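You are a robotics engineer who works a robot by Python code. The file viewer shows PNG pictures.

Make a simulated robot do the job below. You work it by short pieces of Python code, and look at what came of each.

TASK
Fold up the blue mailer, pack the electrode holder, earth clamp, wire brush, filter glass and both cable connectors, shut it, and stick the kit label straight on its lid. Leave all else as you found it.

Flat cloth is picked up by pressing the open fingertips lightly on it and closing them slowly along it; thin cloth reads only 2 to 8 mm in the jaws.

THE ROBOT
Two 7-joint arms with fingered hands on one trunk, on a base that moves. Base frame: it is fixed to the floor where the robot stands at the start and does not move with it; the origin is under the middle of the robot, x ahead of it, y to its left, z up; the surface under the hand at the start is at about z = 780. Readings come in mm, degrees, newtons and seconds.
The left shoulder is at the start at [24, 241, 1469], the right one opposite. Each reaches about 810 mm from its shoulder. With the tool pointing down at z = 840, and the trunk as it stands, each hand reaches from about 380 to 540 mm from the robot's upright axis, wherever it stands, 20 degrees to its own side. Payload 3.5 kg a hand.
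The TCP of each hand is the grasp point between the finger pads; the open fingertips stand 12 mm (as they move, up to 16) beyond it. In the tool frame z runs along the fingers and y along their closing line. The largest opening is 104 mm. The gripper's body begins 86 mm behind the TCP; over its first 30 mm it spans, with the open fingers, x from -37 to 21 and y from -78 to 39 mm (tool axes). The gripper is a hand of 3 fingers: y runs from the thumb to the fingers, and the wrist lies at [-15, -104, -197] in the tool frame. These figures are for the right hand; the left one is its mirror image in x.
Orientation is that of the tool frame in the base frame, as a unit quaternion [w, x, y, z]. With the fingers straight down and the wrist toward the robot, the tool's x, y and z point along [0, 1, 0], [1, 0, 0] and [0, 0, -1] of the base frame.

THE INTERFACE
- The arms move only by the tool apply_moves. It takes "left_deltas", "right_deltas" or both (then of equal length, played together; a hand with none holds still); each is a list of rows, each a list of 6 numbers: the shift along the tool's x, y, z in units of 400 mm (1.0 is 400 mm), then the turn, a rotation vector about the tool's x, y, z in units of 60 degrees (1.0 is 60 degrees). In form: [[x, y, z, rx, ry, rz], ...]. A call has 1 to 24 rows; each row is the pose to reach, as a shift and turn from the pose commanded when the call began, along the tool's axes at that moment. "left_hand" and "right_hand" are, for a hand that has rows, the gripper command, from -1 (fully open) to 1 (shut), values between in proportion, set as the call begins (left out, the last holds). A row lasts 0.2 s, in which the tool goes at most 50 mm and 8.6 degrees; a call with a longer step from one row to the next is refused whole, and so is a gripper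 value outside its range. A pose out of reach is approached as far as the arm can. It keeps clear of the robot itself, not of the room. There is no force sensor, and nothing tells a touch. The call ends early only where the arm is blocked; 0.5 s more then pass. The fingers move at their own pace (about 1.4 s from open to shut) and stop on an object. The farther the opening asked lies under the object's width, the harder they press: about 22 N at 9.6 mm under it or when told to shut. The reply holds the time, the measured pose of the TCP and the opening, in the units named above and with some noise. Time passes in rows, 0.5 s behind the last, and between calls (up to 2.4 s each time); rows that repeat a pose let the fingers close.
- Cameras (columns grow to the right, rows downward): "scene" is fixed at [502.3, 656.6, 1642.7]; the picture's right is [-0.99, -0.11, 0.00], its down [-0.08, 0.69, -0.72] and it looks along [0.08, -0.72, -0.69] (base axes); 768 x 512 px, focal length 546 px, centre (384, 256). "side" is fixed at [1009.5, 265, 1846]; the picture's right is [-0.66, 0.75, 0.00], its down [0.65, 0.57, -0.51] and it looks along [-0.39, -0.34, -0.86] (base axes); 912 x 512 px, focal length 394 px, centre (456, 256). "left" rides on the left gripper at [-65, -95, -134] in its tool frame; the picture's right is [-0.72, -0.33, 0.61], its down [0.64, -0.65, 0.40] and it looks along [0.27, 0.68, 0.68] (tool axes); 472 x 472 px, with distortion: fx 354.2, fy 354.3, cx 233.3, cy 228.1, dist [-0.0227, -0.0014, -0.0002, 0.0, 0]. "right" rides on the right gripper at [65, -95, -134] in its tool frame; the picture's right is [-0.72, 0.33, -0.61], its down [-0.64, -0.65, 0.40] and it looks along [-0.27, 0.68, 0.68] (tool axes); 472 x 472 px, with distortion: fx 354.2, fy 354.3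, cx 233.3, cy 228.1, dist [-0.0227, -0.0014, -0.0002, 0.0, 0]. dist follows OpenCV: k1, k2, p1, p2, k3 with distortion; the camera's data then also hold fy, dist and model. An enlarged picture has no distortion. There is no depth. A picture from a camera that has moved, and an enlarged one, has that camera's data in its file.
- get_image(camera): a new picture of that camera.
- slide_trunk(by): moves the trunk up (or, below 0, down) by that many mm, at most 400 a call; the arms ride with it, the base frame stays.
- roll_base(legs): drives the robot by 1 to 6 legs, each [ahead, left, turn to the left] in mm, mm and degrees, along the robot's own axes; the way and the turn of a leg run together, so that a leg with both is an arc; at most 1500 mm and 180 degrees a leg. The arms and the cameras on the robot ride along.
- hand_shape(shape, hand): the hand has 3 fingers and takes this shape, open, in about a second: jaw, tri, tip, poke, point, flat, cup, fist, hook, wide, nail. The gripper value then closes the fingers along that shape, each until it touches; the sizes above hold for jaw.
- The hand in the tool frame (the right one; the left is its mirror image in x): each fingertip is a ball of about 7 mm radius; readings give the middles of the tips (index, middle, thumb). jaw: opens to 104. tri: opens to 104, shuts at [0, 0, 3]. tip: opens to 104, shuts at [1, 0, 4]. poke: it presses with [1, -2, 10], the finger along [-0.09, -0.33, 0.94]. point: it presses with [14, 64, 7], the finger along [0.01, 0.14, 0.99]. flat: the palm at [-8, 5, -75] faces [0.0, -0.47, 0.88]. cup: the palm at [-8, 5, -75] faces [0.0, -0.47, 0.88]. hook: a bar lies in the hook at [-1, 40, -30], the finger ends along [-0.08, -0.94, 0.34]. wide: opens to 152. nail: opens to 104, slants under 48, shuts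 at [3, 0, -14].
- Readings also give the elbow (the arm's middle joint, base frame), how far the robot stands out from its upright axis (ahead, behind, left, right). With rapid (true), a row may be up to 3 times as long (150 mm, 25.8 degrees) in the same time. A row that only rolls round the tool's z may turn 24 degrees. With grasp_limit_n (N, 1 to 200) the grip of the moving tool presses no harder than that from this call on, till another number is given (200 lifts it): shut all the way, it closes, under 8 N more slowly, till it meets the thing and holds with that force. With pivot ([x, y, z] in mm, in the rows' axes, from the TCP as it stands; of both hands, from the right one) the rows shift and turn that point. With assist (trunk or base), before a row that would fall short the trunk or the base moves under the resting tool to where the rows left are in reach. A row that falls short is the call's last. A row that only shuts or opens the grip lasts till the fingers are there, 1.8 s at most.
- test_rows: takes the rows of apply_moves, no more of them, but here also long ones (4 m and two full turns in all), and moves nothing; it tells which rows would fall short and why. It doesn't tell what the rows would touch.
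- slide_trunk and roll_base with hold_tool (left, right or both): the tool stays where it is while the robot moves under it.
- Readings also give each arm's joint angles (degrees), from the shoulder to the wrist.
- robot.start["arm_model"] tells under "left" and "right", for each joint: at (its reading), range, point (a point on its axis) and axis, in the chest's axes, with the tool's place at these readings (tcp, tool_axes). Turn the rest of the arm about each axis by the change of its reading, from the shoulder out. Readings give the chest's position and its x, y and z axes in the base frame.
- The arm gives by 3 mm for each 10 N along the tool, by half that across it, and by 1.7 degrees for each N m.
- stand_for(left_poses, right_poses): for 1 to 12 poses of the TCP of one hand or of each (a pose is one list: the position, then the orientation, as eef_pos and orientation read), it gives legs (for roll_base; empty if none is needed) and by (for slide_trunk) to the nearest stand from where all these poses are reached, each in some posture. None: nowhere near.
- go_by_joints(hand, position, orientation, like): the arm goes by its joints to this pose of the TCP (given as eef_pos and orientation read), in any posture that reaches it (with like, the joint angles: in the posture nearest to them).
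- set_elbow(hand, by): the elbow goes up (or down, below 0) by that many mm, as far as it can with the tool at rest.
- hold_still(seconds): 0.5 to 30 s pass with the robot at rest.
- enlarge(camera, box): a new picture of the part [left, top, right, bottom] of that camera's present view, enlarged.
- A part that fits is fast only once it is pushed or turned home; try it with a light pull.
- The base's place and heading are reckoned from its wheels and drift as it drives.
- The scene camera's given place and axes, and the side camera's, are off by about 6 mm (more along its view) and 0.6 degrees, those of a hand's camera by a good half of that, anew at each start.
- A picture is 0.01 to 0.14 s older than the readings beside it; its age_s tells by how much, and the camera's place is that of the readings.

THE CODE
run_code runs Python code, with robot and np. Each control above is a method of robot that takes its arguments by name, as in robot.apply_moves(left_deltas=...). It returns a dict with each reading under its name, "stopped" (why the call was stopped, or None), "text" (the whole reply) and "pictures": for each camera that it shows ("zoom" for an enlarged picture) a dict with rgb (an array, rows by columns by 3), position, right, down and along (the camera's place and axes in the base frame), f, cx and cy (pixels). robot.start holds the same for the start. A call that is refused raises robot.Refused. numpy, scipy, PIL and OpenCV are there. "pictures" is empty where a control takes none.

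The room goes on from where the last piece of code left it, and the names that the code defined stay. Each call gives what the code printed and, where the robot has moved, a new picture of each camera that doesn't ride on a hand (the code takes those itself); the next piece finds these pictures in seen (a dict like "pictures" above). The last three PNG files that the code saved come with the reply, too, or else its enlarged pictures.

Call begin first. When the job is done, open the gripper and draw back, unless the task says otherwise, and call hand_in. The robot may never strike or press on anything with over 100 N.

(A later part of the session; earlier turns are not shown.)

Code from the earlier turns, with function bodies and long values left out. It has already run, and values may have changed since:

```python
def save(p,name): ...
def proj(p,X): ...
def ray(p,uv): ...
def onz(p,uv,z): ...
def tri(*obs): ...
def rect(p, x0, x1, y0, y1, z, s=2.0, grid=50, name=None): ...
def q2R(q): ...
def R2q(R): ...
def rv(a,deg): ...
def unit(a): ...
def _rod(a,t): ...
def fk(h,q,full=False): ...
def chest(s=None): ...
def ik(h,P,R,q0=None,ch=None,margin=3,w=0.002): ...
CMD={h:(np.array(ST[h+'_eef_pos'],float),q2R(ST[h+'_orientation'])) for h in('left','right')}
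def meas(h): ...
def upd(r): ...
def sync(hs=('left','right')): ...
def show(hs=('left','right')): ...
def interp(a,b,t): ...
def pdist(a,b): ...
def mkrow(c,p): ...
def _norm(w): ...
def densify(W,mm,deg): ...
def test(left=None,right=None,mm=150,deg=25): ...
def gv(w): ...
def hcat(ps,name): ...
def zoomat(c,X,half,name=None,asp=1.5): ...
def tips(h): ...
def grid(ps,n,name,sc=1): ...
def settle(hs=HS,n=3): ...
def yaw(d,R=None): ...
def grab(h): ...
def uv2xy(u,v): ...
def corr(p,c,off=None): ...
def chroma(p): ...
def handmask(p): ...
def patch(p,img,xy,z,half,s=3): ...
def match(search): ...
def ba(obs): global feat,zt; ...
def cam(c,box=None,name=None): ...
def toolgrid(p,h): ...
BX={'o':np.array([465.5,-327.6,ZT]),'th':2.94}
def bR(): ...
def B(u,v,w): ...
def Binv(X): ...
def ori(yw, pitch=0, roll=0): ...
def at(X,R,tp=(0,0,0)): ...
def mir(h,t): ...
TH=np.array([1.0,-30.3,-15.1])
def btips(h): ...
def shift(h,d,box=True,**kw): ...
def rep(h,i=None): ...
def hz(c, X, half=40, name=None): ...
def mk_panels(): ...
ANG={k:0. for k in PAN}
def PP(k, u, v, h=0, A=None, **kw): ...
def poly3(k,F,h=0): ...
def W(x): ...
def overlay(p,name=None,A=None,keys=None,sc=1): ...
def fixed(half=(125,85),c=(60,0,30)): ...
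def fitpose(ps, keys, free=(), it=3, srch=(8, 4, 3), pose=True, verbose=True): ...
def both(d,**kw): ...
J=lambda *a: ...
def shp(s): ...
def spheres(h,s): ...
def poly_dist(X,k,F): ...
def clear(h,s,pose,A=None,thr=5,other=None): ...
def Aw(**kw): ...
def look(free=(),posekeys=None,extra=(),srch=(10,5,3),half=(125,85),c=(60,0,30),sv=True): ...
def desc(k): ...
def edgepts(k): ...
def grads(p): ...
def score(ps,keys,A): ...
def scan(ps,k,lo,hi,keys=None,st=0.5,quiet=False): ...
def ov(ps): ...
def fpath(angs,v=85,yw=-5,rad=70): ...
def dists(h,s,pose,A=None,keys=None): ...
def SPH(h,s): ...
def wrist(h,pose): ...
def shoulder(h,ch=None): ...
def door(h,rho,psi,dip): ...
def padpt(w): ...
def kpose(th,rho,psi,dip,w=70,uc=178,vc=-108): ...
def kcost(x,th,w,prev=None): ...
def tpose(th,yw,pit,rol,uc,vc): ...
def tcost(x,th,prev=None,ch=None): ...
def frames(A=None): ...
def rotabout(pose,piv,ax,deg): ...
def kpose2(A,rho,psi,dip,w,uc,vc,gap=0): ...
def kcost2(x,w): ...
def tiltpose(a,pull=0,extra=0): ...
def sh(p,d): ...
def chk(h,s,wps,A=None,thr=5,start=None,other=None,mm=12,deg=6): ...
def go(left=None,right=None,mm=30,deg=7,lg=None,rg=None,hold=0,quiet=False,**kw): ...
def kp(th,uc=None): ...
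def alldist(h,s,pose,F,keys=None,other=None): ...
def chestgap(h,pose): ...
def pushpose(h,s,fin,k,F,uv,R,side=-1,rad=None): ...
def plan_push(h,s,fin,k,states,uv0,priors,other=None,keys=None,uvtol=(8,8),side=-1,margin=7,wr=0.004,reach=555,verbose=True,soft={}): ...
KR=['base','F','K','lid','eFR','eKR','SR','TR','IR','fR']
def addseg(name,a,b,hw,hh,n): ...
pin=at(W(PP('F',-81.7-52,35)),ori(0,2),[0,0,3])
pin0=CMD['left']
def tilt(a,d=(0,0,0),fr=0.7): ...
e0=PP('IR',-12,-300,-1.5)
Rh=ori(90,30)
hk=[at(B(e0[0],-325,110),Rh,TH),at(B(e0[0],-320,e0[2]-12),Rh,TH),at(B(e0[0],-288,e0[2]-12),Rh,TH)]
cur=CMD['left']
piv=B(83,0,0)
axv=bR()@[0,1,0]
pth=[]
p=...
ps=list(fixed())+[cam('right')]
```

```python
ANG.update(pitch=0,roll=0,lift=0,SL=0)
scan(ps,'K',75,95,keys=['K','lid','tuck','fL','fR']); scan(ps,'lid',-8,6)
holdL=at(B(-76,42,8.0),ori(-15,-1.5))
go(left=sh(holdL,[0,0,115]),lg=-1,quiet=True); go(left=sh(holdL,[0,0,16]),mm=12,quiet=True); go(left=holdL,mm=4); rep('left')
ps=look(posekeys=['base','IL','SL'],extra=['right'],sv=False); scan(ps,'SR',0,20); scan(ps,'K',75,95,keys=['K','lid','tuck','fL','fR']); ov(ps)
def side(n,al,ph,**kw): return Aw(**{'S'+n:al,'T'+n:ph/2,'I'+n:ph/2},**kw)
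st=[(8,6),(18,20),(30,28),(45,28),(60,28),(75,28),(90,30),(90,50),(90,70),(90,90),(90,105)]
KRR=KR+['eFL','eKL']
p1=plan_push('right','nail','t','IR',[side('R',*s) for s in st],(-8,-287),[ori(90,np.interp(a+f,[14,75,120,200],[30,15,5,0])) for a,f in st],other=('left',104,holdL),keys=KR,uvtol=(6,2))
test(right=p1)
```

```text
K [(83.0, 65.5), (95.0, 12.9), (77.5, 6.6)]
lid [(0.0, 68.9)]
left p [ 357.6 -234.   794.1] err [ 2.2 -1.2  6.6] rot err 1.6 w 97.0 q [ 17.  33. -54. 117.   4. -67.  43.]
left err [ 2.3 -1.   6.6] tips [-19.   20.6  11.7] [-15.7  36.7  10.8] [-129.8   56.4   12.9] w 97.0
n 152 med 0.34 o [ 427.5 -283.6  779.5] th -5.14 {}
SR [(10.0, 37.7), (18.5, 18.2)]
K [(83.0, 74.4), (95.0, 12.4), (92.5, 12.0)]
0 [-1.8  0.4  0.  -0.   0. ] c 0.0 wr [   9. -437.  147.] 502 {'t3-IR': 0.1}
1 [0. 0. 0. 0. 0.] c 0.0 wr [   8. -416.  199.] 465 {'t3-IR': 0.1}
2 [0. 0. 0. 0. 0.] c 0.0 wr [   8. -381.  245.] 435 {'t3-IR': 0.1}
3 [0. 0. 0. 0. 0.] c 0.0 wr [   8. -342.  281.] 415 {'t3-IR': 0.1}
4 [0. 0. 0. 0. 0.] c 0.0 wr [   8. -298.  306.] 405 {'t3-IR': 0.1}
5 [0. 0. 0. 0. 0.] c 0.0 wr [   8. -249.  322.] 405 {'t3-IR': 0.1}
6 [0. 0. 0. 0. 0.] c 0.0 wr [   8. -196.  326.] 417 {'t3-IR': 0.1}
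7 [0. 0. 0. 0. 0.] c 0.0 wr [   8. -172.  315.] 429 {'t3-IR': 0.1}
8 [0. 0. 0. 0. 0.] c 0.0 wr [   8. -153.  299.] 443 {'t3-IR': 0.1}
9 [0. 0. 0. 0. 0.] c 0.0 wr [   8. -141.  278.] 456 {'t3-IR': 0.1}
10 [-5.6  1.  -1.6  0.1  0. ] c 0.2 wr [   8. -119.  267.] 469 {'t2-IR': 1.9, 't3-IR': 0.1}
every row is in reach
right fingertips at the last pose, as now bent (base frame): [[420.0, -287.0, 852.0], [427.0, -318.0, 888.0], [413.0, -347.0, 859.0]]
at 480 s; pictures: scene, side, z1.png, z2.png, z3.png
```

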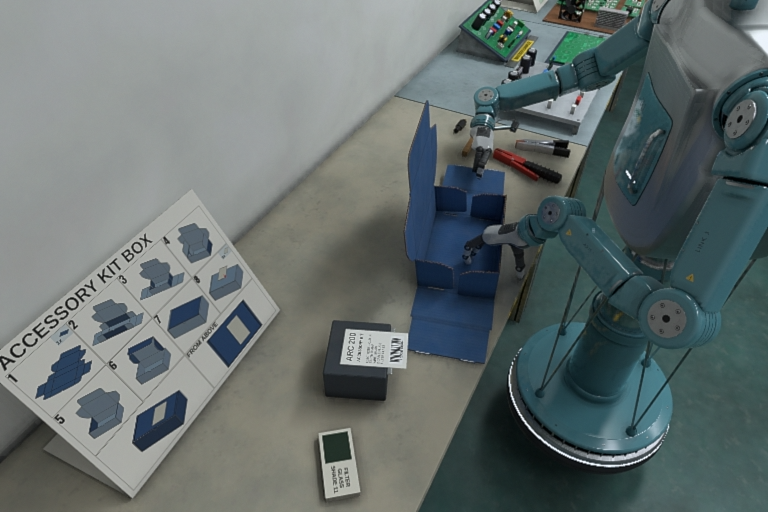

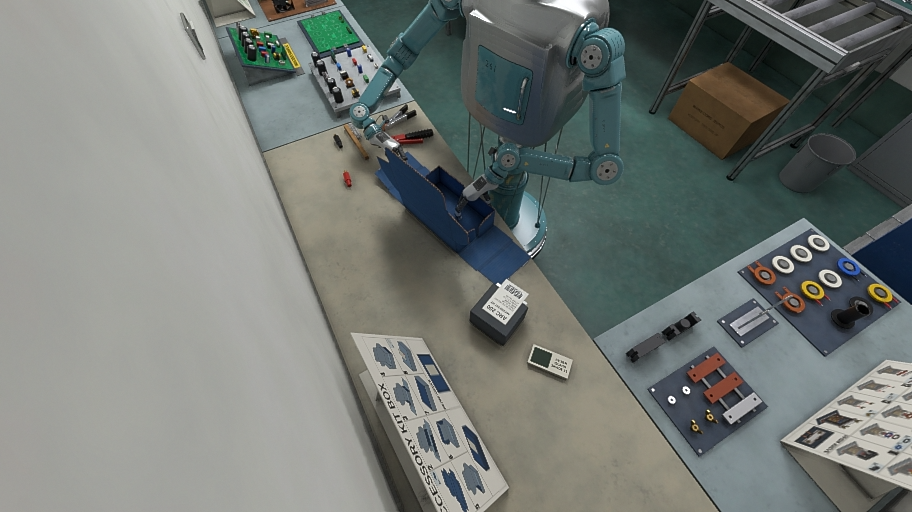

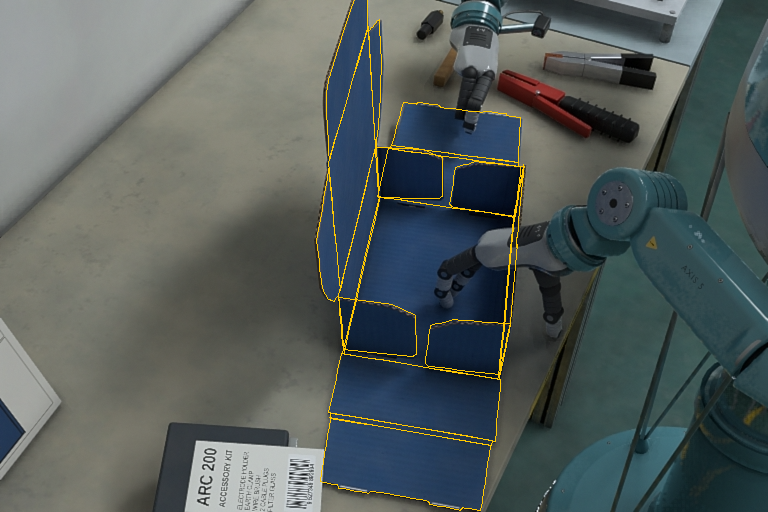

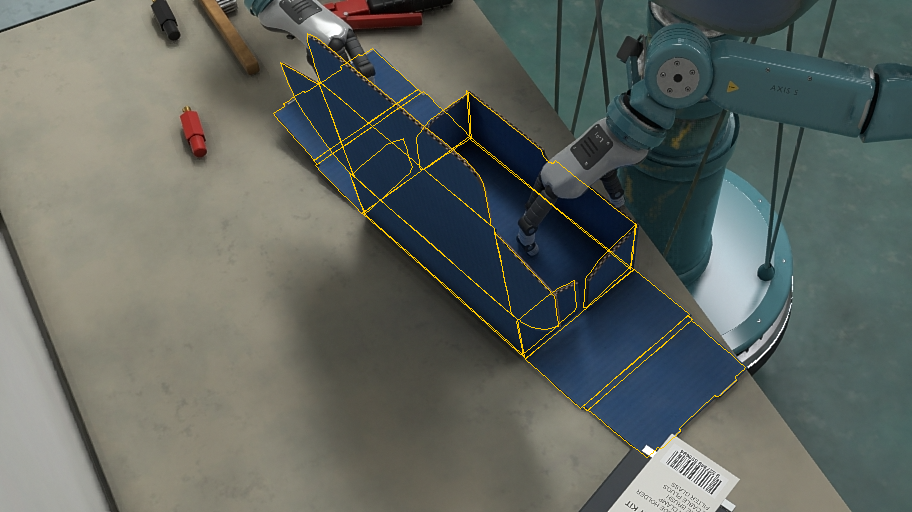

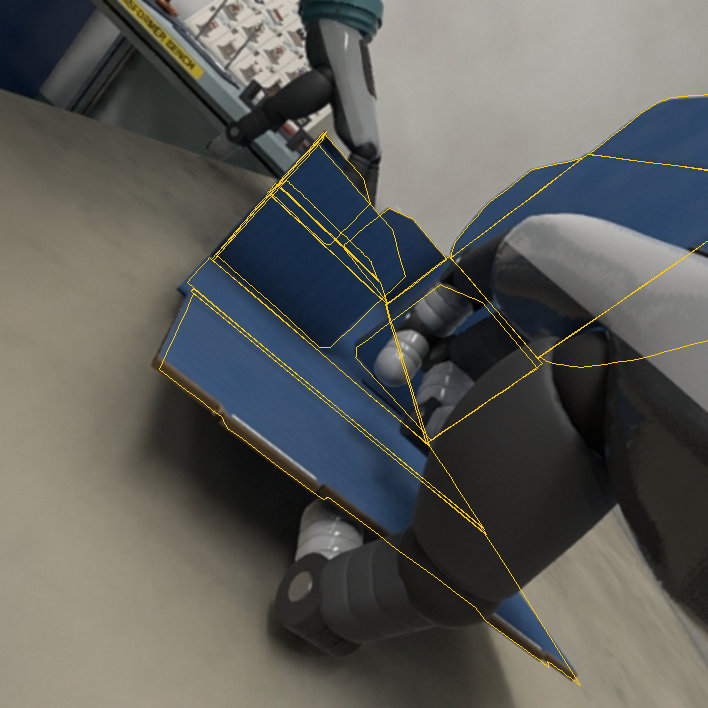

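```python
def scan2(ps,n,als,phs,keys=None):
    best=[]
    for al in als:
        for ph in phs: best.append((score(ps,keys or ['S'+n,'T'+n,'I'+n],side(n,al,ph)),al,ph))
    best.sort(reverse=True); _,al,ph=best[0]; ANG.update(side(n,al,ph)); print(n,[(round(float(s),1),float(a),float(p)) for s,a,p in best[:4]])
go(right=p1[1:4],mm=10); 
ps=list(fixed())+[cam('right')]; scan2(ps,'R',np.arange(25,70,1.5),np.arange(0,50,2)); c1=overlay(ps[2],sc=1.5)
go(right=p1[4:6],mm=10); rep('left')
ps=list(fixed())+[cam('right')]; scan2(ps,'R',np.arange(55,95,1.5),np.arange(0,50,2)); ov(ps); hcat([c1,overlay(ps[2],sc=1.5)],'z3.png')
```

```text
right p [ 401.2 -472.3  897.5] err [-2.3 -1.  -0.5] rot err 0.2 w 46.4 q [ 34.  44. -42. 101.  93. -61. -58.]
R [(40.0, 49.0, 20.0), (39.8, 50.5, 16.0), (38.4, 49.0, 18.0), (37.2, 52.0, 12.0)]
right p [ 409.4 -401.2  921.9] err [-0.7 -2.2 -0.4] rot err 0.2 w 44.8 q [ 45.  35. -51. 104.  79. -65. -38.]
left err [ 3.4 -1.8  6.2] tips [-18.3  21.5  11.5] [-13.   37.6  10.1] [-128.8   58.1   12.3] w 98.0
R [(40.6, 80.5, 14.0), (39.4, 80.5, 16.0), (37.4, 82.0, 12.0), (35.9, 83.5, 10.0)]
at 488 s; pictures: scene, side, z1.png, z2.png, z3.png
```

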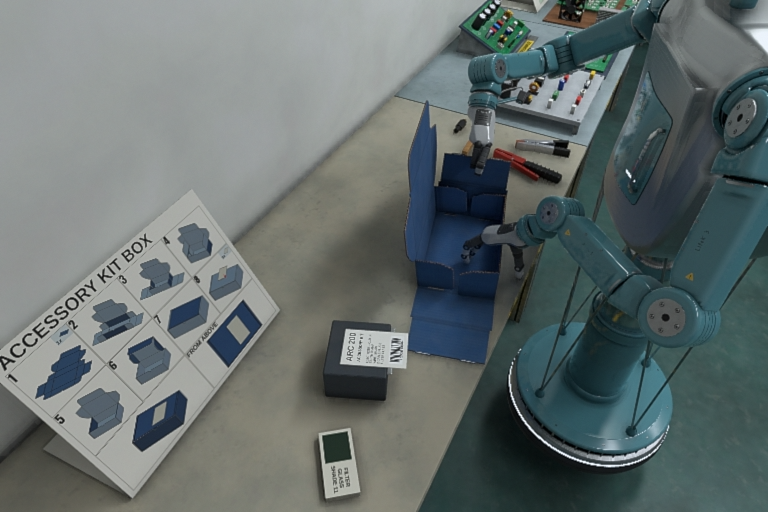

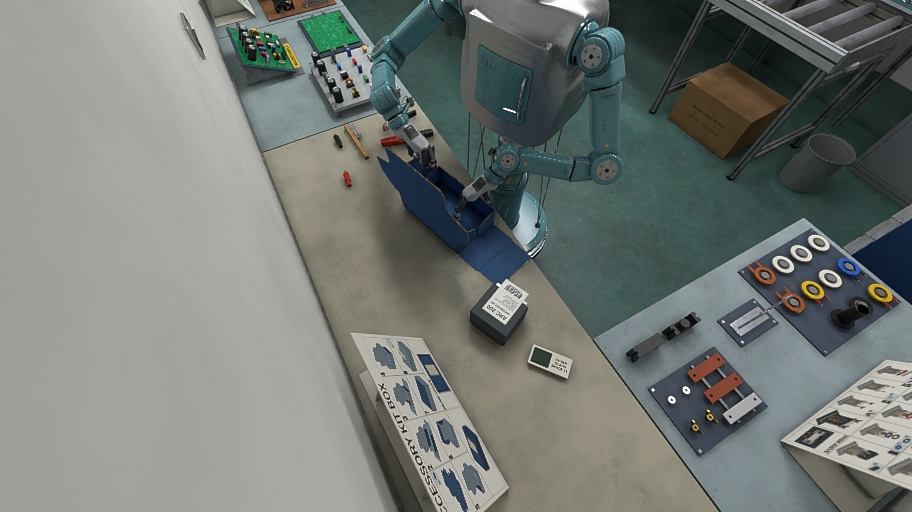

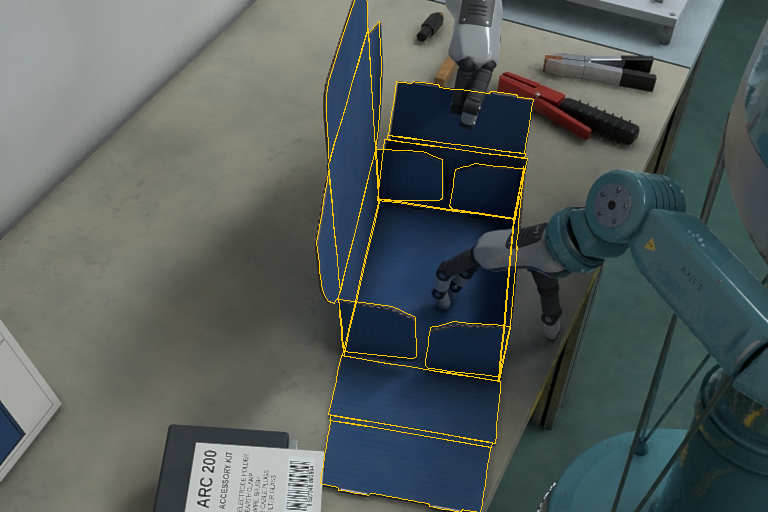

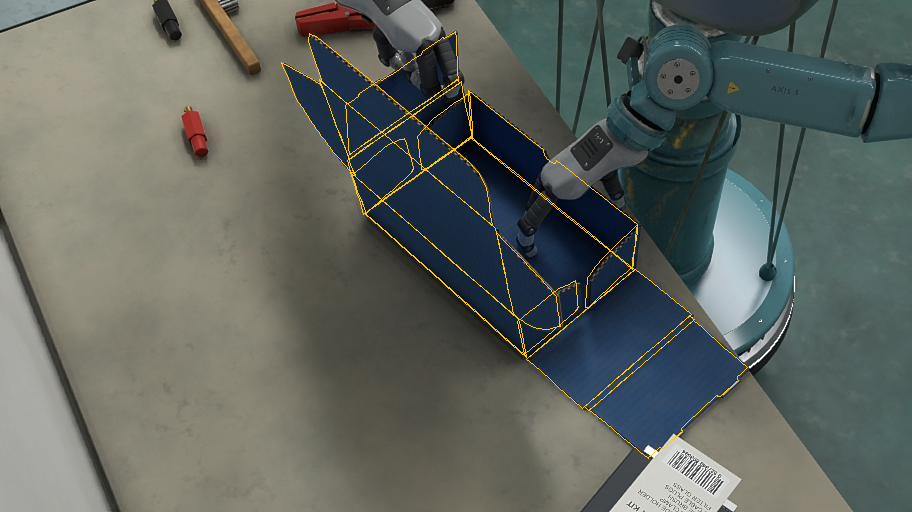

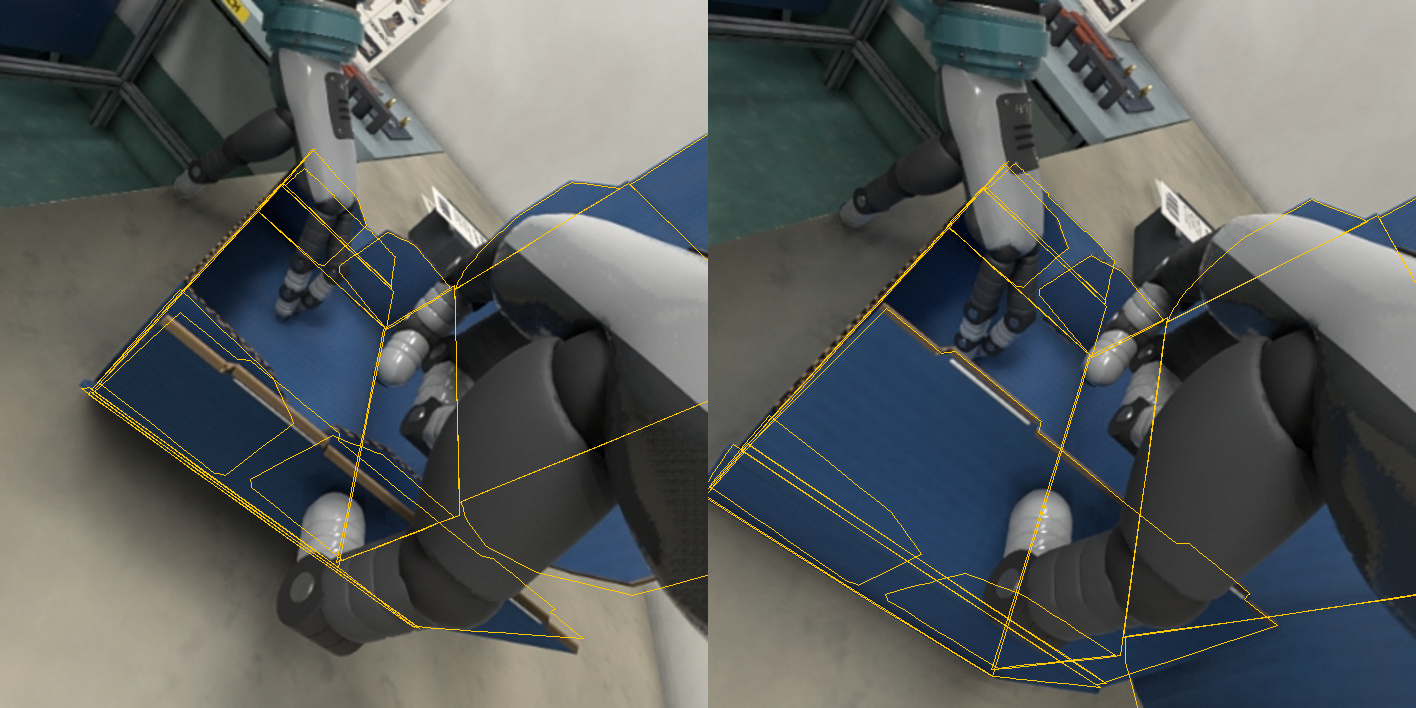

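```python
go(right=p1[6:8],mm=8); rep('left')
ps=list(fixed())+[cam('right')]; scan2(ps,'R',np.arange(80,104,1),np.arange(20,70,2)); c1=overlay(ps[2],sc=1.5)
go(right=p1[8:10],mm=8); rep('left'); rep('right')
ps=look(posekeys=['base','IL','SL'],extra=['right','left'],sv=False); scan2(ps,'R',np.arange(75,104,1),np.arange(60,120,2));  scan(ps,'K',75,95,keys=['K','lid','tuck','fL','fR']); ov(ps); hcat([c1,overlay(ps[2],sc=1.5)],'z3.png')
```

```text
right p [ 413.8 -338.3  905.8] err [-1.8 -0.6  0.8] rot err 0.4 w 46.5 q [ 50.  23. -57.  97.  69. -67. -30.]
left err [ 3.2 -1.7  8. ] tips [-18.5  21.6  13.3] [-13.2  37.7  11.9] [-129.    58.2   14.1] w 98.1
R [(24.6, 90.0, 50.0), (24.4, 91.0, 48.0), (24.3, 92.0, 48.0), (23.8, 92.0, 46.0)]
right p [ 417.3 -316.4  863.4] err [-0.3 -1.1  0.8] rot err 0.2 w 46.1 q [ 48.  18. -61.  89.  64. -64. -32.]
left err [ 3.  -1.6  8. ] tips [-18.7  21.7  13.3] [-13.4  37.8  11.9] [-129.2   58.3   14.1] w 98.1
right err [-0.2 -1.1  0.8] tips [-8.1 -4.3 98.4] [  2.3 -38.4 131. ] [ -8.  -65.   97.9] w 46.1
n 144 med 0.26 o [ 427.8 -282.3  779.5] th -5.03 {}
R [(24.9, 92.0, 88.0), (24.2, 91.0, 88.0), (23.9, 91.0, 90.0), (23.4, 87.0, 100.0)]
K [(84.0, 59.5), (95.0, 13.1), (77.5, 7.2)]
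at 492 s; pictures: scene, side, z1.png, z2.png, z3.png
```

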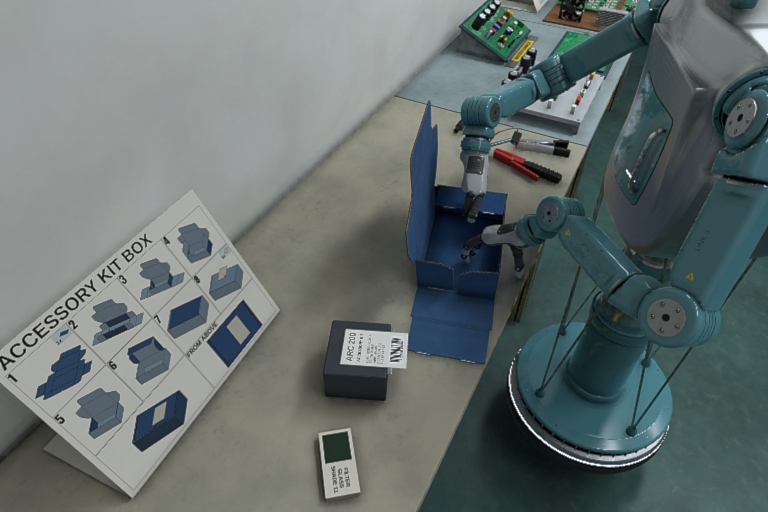

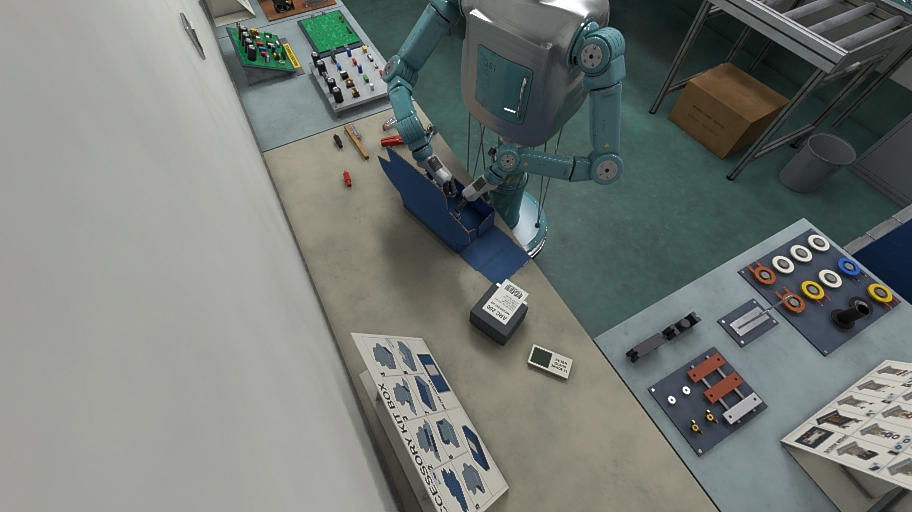

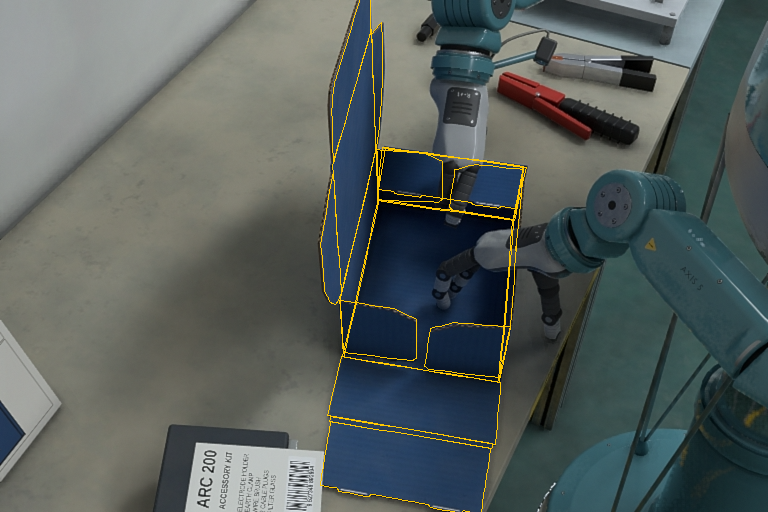

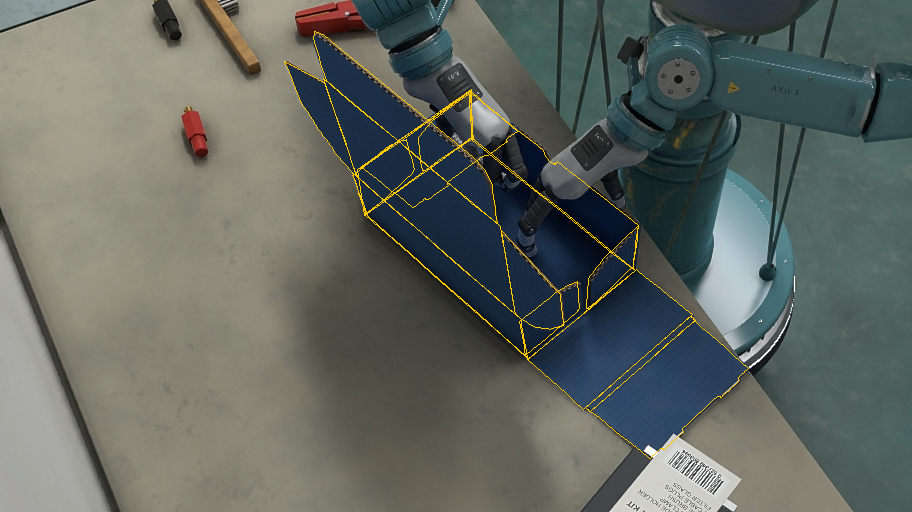

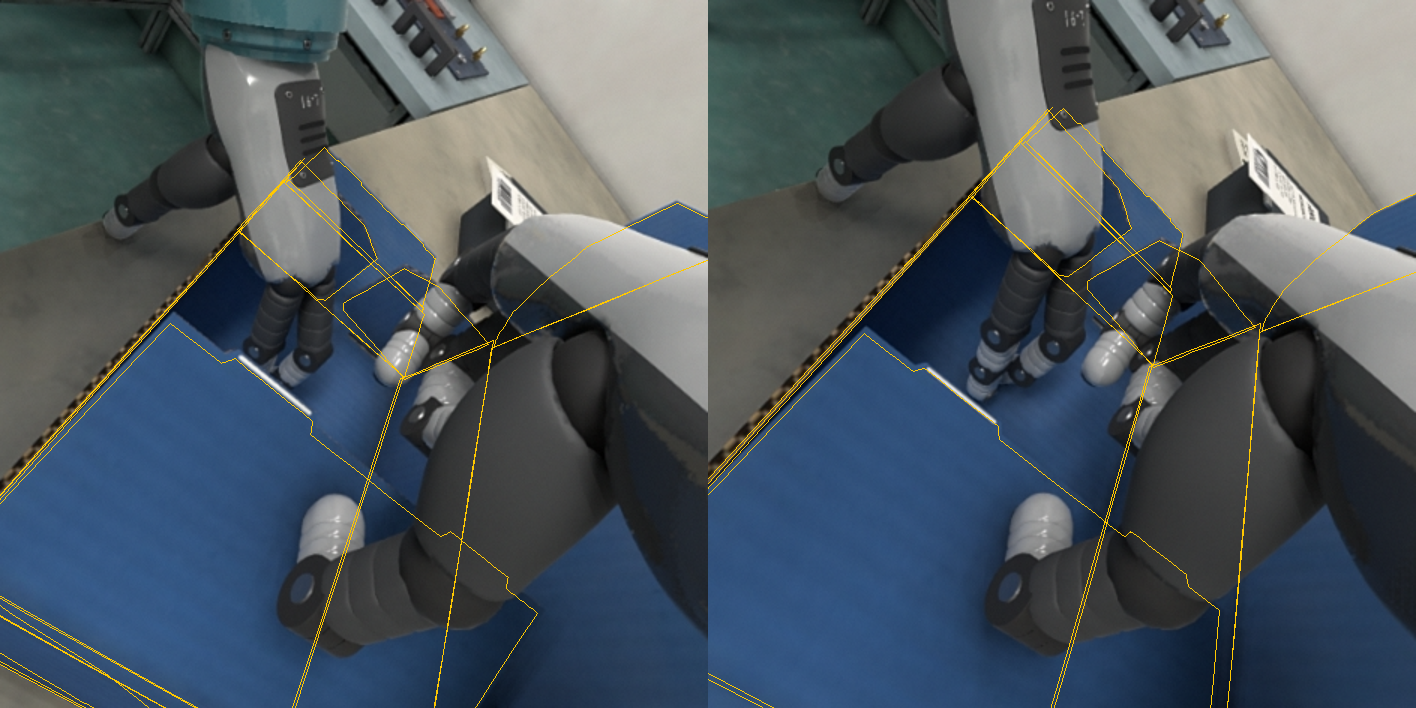

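```python
go(right=p1[10],mm=6,hold=2); rep('right')
ps=list(fixed())+[cam('right')]; scan2(ps,'R',np.arange(75,104,1),np.arange(80,130,2))
stb=[(85,95),(77,80),(68,65),(60,52)]
pb_=plan_push('right','nail','t','IR',[side('R',*s) for s in stb],(-8,-287),[ori(90,2) for s in stb],other=('left',104,holdL),keys=KR,uvtol=(6,2),verbose=False)
go(right=pb_,mm=8,hold=1)
ps=list(fixed())+[cam('right')]; scan2(ps,'R',np.arange(45,90,1.5),np.arange(30,100,2)); ov(ps)
```

```text
right p [ 417.4 -319.2  843.3] err [-0.8 -2.7  2. ] rot err 0.5 w 46.2 q [ 50.  14. -64.  85.  60. -67. -28.]
right err [-0.6 -2.7  2. ] tips [-7.1 -6.8 74.7] [  2.8 -36.9 111.1] [ -8.6 -67.1  81.6] w 46.2
R [(22.5, 93.0, 102.0), (22.5, 92.0, 104.0), (22.0, 92.0, 102.0), (21.7, 91.0, 102.0)]
right p [ 410.1 -409.2  909.9] err [ 0.4 -0.2  1.3] rot err 0.6 w 46.1 q [ 48.  33. -54. 103.  74. -69. -34.]
R [(32.5, 67.5, 58.0), (31.8, 69.0, 56.0), (31.2, 66.0, 60.0), (30.6, 69.0, 54.0)]
at 497 s; pictures: scene, side, z1.png, z2.png, z3.png
```

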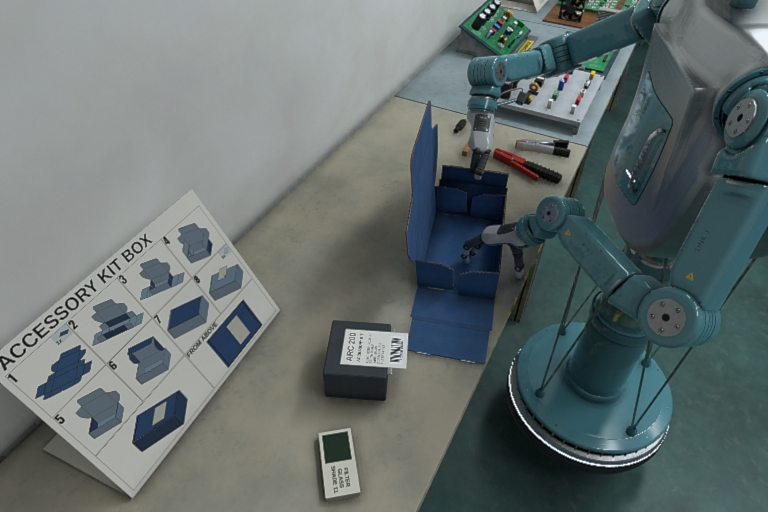

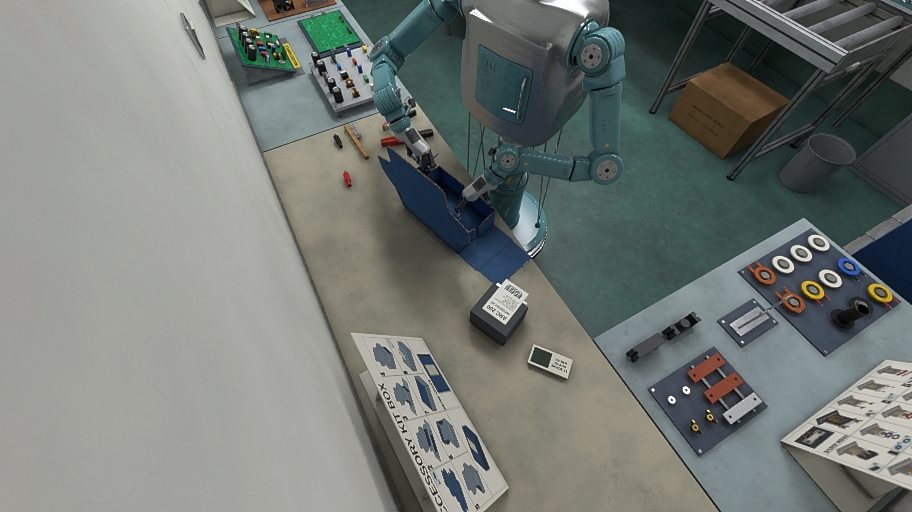

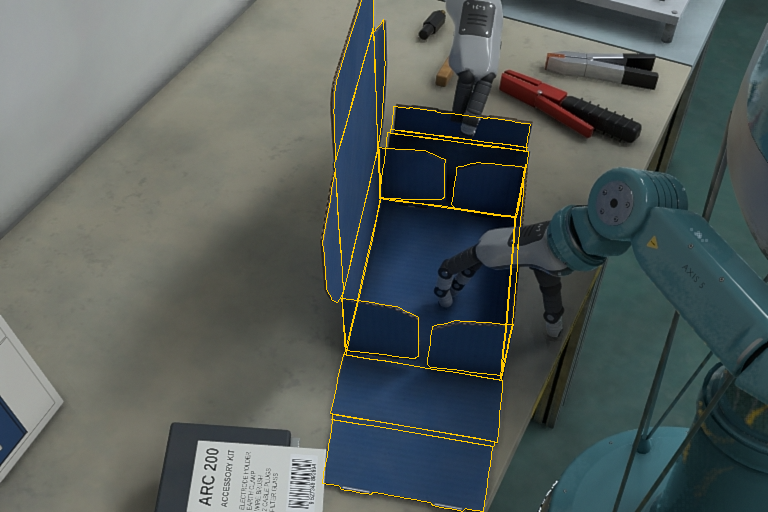

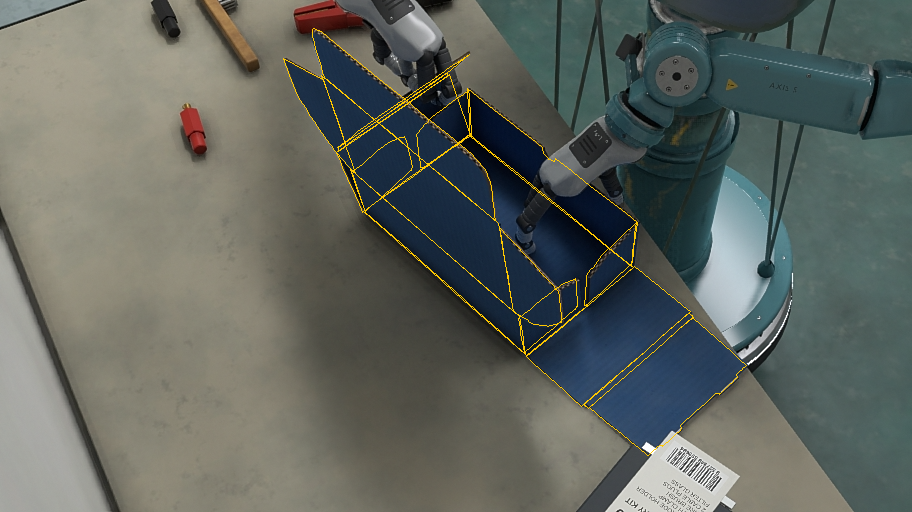

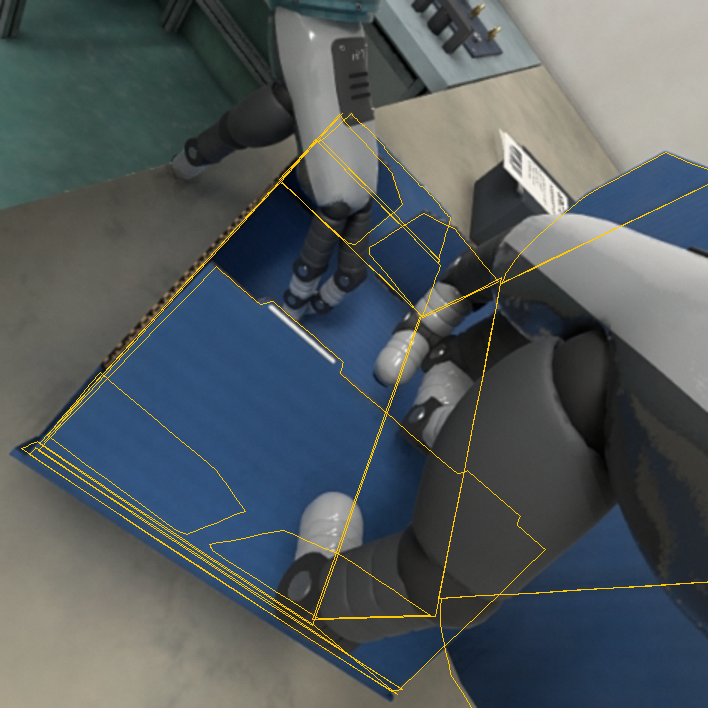

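```python
shift('right',[0,-4,30],mm=10); go(right=sh(CMD['right'],[0,-60,20]),quiet=True)
upd(robot.hand_shape(shape='jaw',hand='right')); go(rg=gv(90),hold=2,quiet=True)
ps=list(fixed())+[cam('right')]; scan2(ps,'R',np.arange(50,80,1),np.arange(40,80,2)); ov(ps)
def jawpose(h,n,al,ph,r=55,zt_=55,u=-5,pmax=48,pmin=-14,wmax=90,push=0):
    s=1 if n=='L' else -1; A=side(n,al,ph)
    Pf=PP('I'+n,u,s*(221.7+r),-8.5,A=A); Pt=PP('S'+n,u,s*(133.2+zt_),-9.3,A=A)
    d=Pf-Pt; dh=-s*d[1]; pit=np.degrees(np.arctan2(d[2],dh)); L=np.hypot(dh,d[2]); touch=True
    if pit>pmax: pit=pmax; L=wmax+15; touch=False
    if pit<pmin: pit=pmin; L=dh/np.cos(np.radians(pit))
    L=min(L,wmax+15)
    w=L-15; R=ori(-s*90,pit); S=shp(round(max(w,0)))
    tp=(S['i'][2]+S['m'][2])/2; tp=np.array([tp[0],L/2,3.5])
    p=at(W(Pf+[0,-s*push,0]),R,mir(h,tp)); return p,w,pit
stj=[(60,56),(70,66),(80,76),(90,86),(91,100),(91,115),(91,130),(91,145),(91,158),(91,168),(90.5,180)]
for al,ph in stj:
    p,w,pit=jawpose('right','R',al,ph,r=np.interp(ph,[130,180],[56,48]))
    print(al,ph,'w %.0f pit %.0f'%(w,pit),Binv(wrist('right',p)).round(0),round(np.linalg.norm(wrist('right',p)-shoulder('right'))),clear('right',round(w),p,side('R',al,ph),thr=3,other=('left',104,holdL)))
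```

```text
R [(42.1, 67.0, 58.0), (40.3, 68.0, 56.0), (40.3, 66.0, 60.0), (39.8, 65.0, 60.0)]
60 56 w 90 pit 48 [   7. -411.  151.] 496 {'i3-IR': 0.8, 'm3-IR': -0.2}
70 66 w 90 pit 48 [   7. -379.  148.] 494 {'i3-IR': 0.4, 'm3-IR': -0.4}
80 76 w 90 pit 48 [   7. -350.  136.] 499 {'i3-IR': -0.0, 'm3-IR': -0.6}
90 86 w 67 pit 33 [   7. -304.  191.] 464 {'t3-eFR': 1.1, 't3-SR': 0.4, 'i3-IR': -0.0, 'm3-IR': -0.6}
91 100 w 62 pit 22 [   7. -277.  218.] 451 {'t3-eFR': 0.1, 't3-SR': 0.4, 'i3-IR': -0.0, 'm3-IR': -0.6}
91 115 w 56 pit 11 [   7. -247.  241.] 443 {'t3-eFR': 0.3, 't3-SR': 0.6, 'i3-IR': 0.0, 'm3-IR': -0.5}
91 130 w 49 pit -1 [   8. -211.  258.] 443 {'t3-eFR': 0.4, 't3-SR': 0.7, 'i3-IR': 0.0, 'm3-IR': -0.5}
91 145 w 39 pit -12 [   8. -176.  269.] 448 {'t3-eFR': -0.8, 't3-SR': -0.5, 'i3-IR': -1.0, 'm3-IR': -1.3}
91 158 w 29 pit -14 [   8. -173.  265.] 452 {'t3-eFR': -1.7, 't2-SR': 2.6, 't3-SR': -1.4, 'i3-IR': -1.9, 'm3-IR': -2.2}
91 168 w 20 pit -14 [   8. -177.  261.] 452 {'t2-eFR': 2.2, 't3-eFR': -2.7, 't2-SR': 2.7, 't3-SR': -2.6, 'i3-IR': -3.0, 'm3-IR': -3.5}
90.5 180 w 10 pit -14 [   8. -182.  258.] 451 {'i3-eFR': 2.0, 't2-eFR': 2.2, 't3-eFR': -3.1, 'i3-SR': 2.5, 'm3-SR': 1.7, 't2-SR': 2.2, 't3-SR': -3.3, 'i3-IR': -4.0, 'm3-IR': -4.8}
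at 502 s; pictures: scene, side, z1.png, z2.png, z3.png
```

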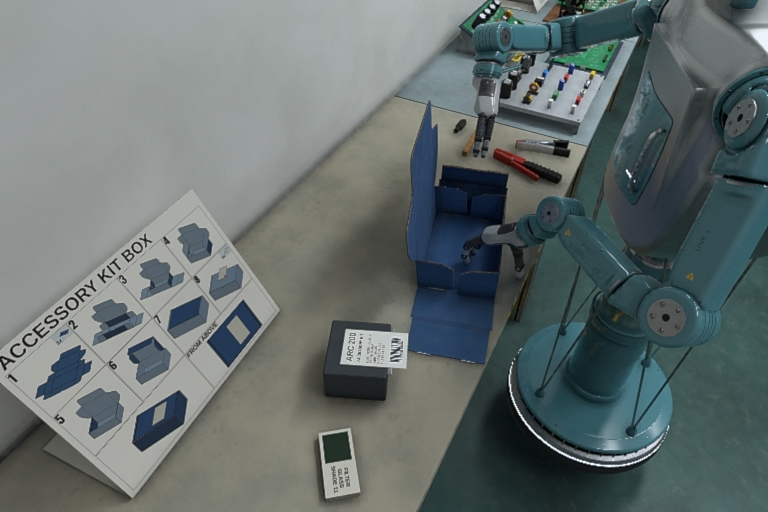

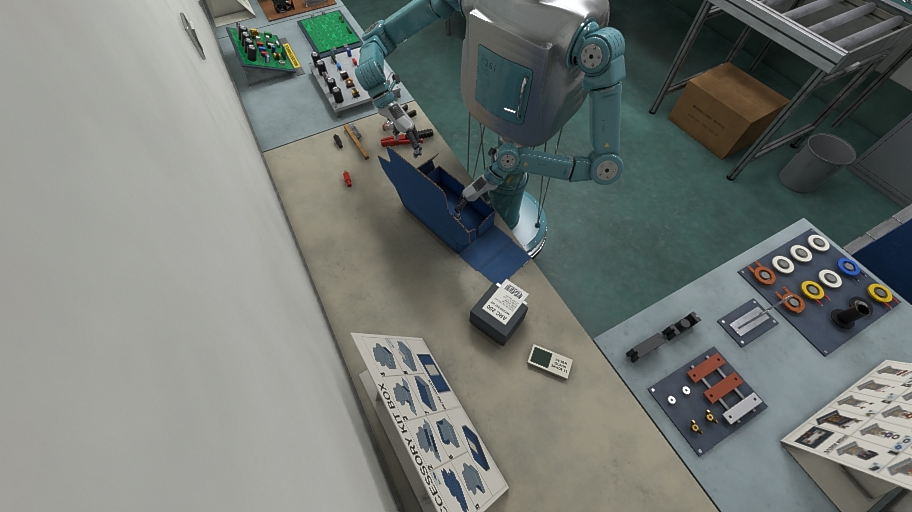

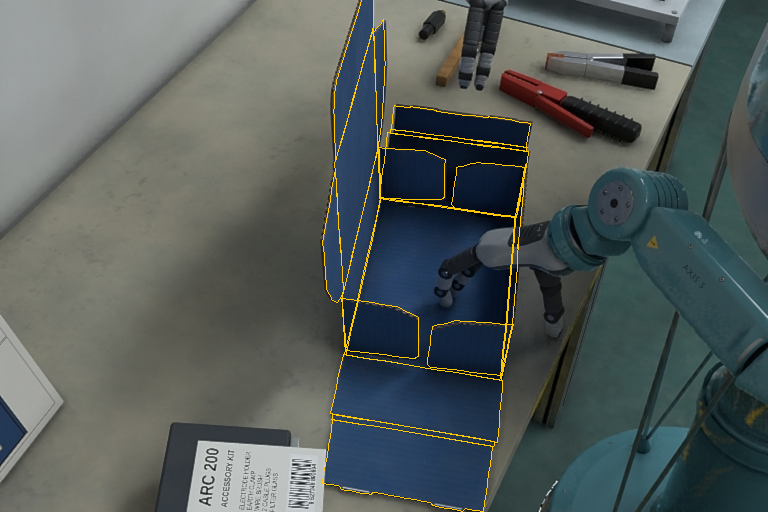

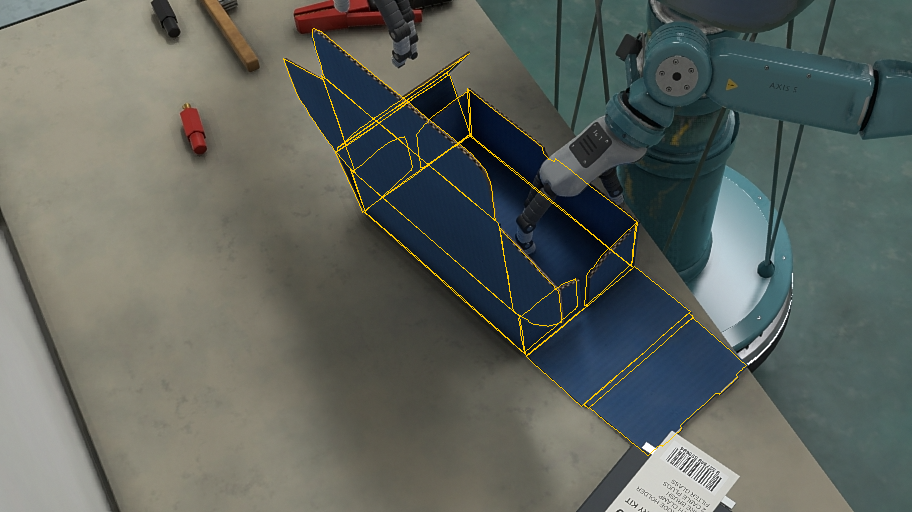

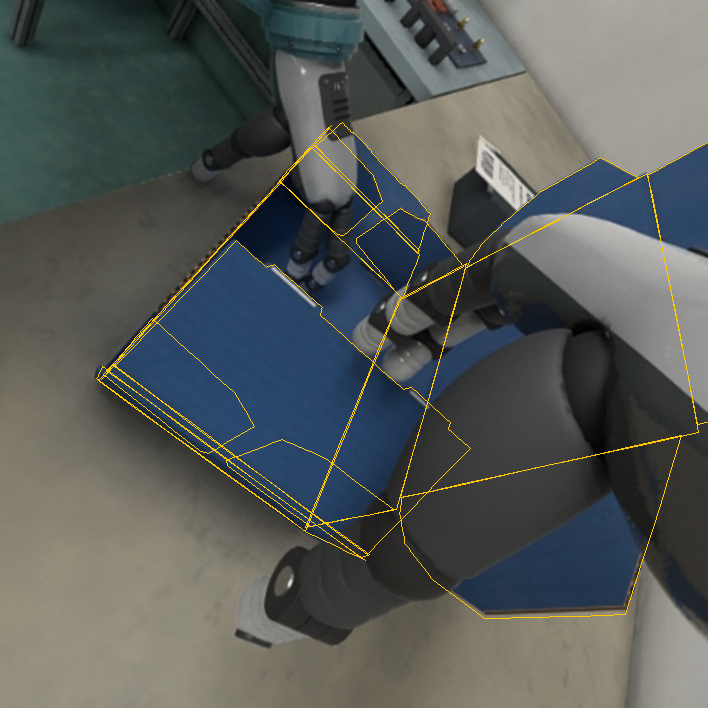

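```python
def jp(h,n,al,ph,**kw): return jawpose(h,n,al,ph,r=np.interp(ph,[130,180],[56,48]),wmax=80,**kw)
p0=jp('right','R',58,52)[0]
path=[sh(p0,[0,-25,25]),p0]; chk('right',80,path,thr=8); test(right=path+[jp('right','R',*s)[0] for s in stj[1:]])
go(right=path[0],rg=gv(80),grasp_limit_n=25); go(right=[p0,jp('right','R',70,66)[0],jp('right','R',80,76)[0]],mm=8)
def jstep(h,n,al,ph,**kw):
    p,w,pit=jp(h,n,al,ph,**kw); go(**{h:p},mm=6,deg=4,quiet=True); go(**{h[0]+'g':gv(w)},quiet=True,hold=1)
    print(al,ph,'w cmd %.0f'%w,end=' '); rep(h)
for s in((85,81),(90,86),(91,100),(91,115)): jstep('right','R',*s)
ps=list(fixed())+[cam('right')]; scan2(ps,'R',np.arange(80,98,1),np.arange(100,130,2)); c1=overlay(ps[2],sc=1.5)
for s in((91,130),(91,143)): jstep('right','R',*s)
rep('left')
ps=look(posekeys=['base','IL','SL'],extra=['right','left'],sv=False); scan2(ps,'R',np.arange(78,98,1),np.arange(125,160,2)); overlay(ps[0],'z1.png'); hcat([c1,overlay(ps[2],sc=1.5)],'z2.png'); overlay(ps[3],'z3.png',sc=1.5)
```

```text
n 11 reach 495 {}
every row is in reach
right fingertips at the last pose, as now bent (base frame): [[407.0, -362.0, 805.0], [424.0, -363.0, 805.0], [404.0, -463.0, 832.0]]
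right p [ 399.4 -508.2  905.9] err [-1.2 -1.9  1.3] rot err 0.3 w 82.1 q [ 20.  39. -24.  80. 130. -73. -98.]
right p [ 407.7 -414.2  865.5] err [-1.2 -2.   0.4] rot err 0.2 w 82.1 q [  23.   28.  -32.   75.  123.  -65. -100.]
85 81 w cmd 68 right err [-1.  -2.7 -0.6] tips [-14.3 -86.4 111.1] [  2.5 -86.8 110. ] [  -8.5 -152.    54.3] w 68.0
90 86 w cmd 67 right err [-0.2 -1.2  1.9] tips [-13.5 -74.1 102.4] [  2.8 -74.2 102.7] [  -8.2 -145.2   58.8] w 66.1
91 100 w cmd 62 right err [-0.4 -0.5 -0.3] tips [-13.5 -70.9  84.8] [  3.4 -70.6  84.2] [  -8.2 -142.3   56.7] w 61.7
91 115 w cmd 56 right err [-0.8 -1.3  0.2] tips [-14.2 -73.5  69.4] [  2.5 -72.6  69.8] [  -8.1 -143.4   57.1] w 56.0
R [(34.6, 89.0, 122.0), (34.5, 89.0, 120.0), (33.5, 89.0, 124.0), (33.5, 90.0, 120.0)]
91 130 w cmd 49 right err [-1.9 -0.8  1.7] tips [-15.8 -79.9  56.5] [  1.8 -78.2  57.1] [ -10.3 -144.3   59.7] w 48.9
91 143 w cmd 40 right err [-0.5 -2.3 -0.6] tips [-13.9 -93.3  46. ] [  3.3 -91.9  47.5] [  -7.5 -141.    55.8] w 36.4
left err [ 2.9 -1.6  7.9] tips [-19.   20.4  13.1] [-13.9  36.2  11.5] [-129.4   57.2   14.1] w 97.7
n 143 med 0.28 o [ 427.7 -282.1  779.5] th -5.02 {}
R [(30.0, 91.0, 143.0), (29.9, 91.0, 147.0), (29.8, 91.0, 153.0), (29.7, 91.0, 145.0)]
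at 521 s; pictures: scene, side, z1.png, z2.png, z3.png
```

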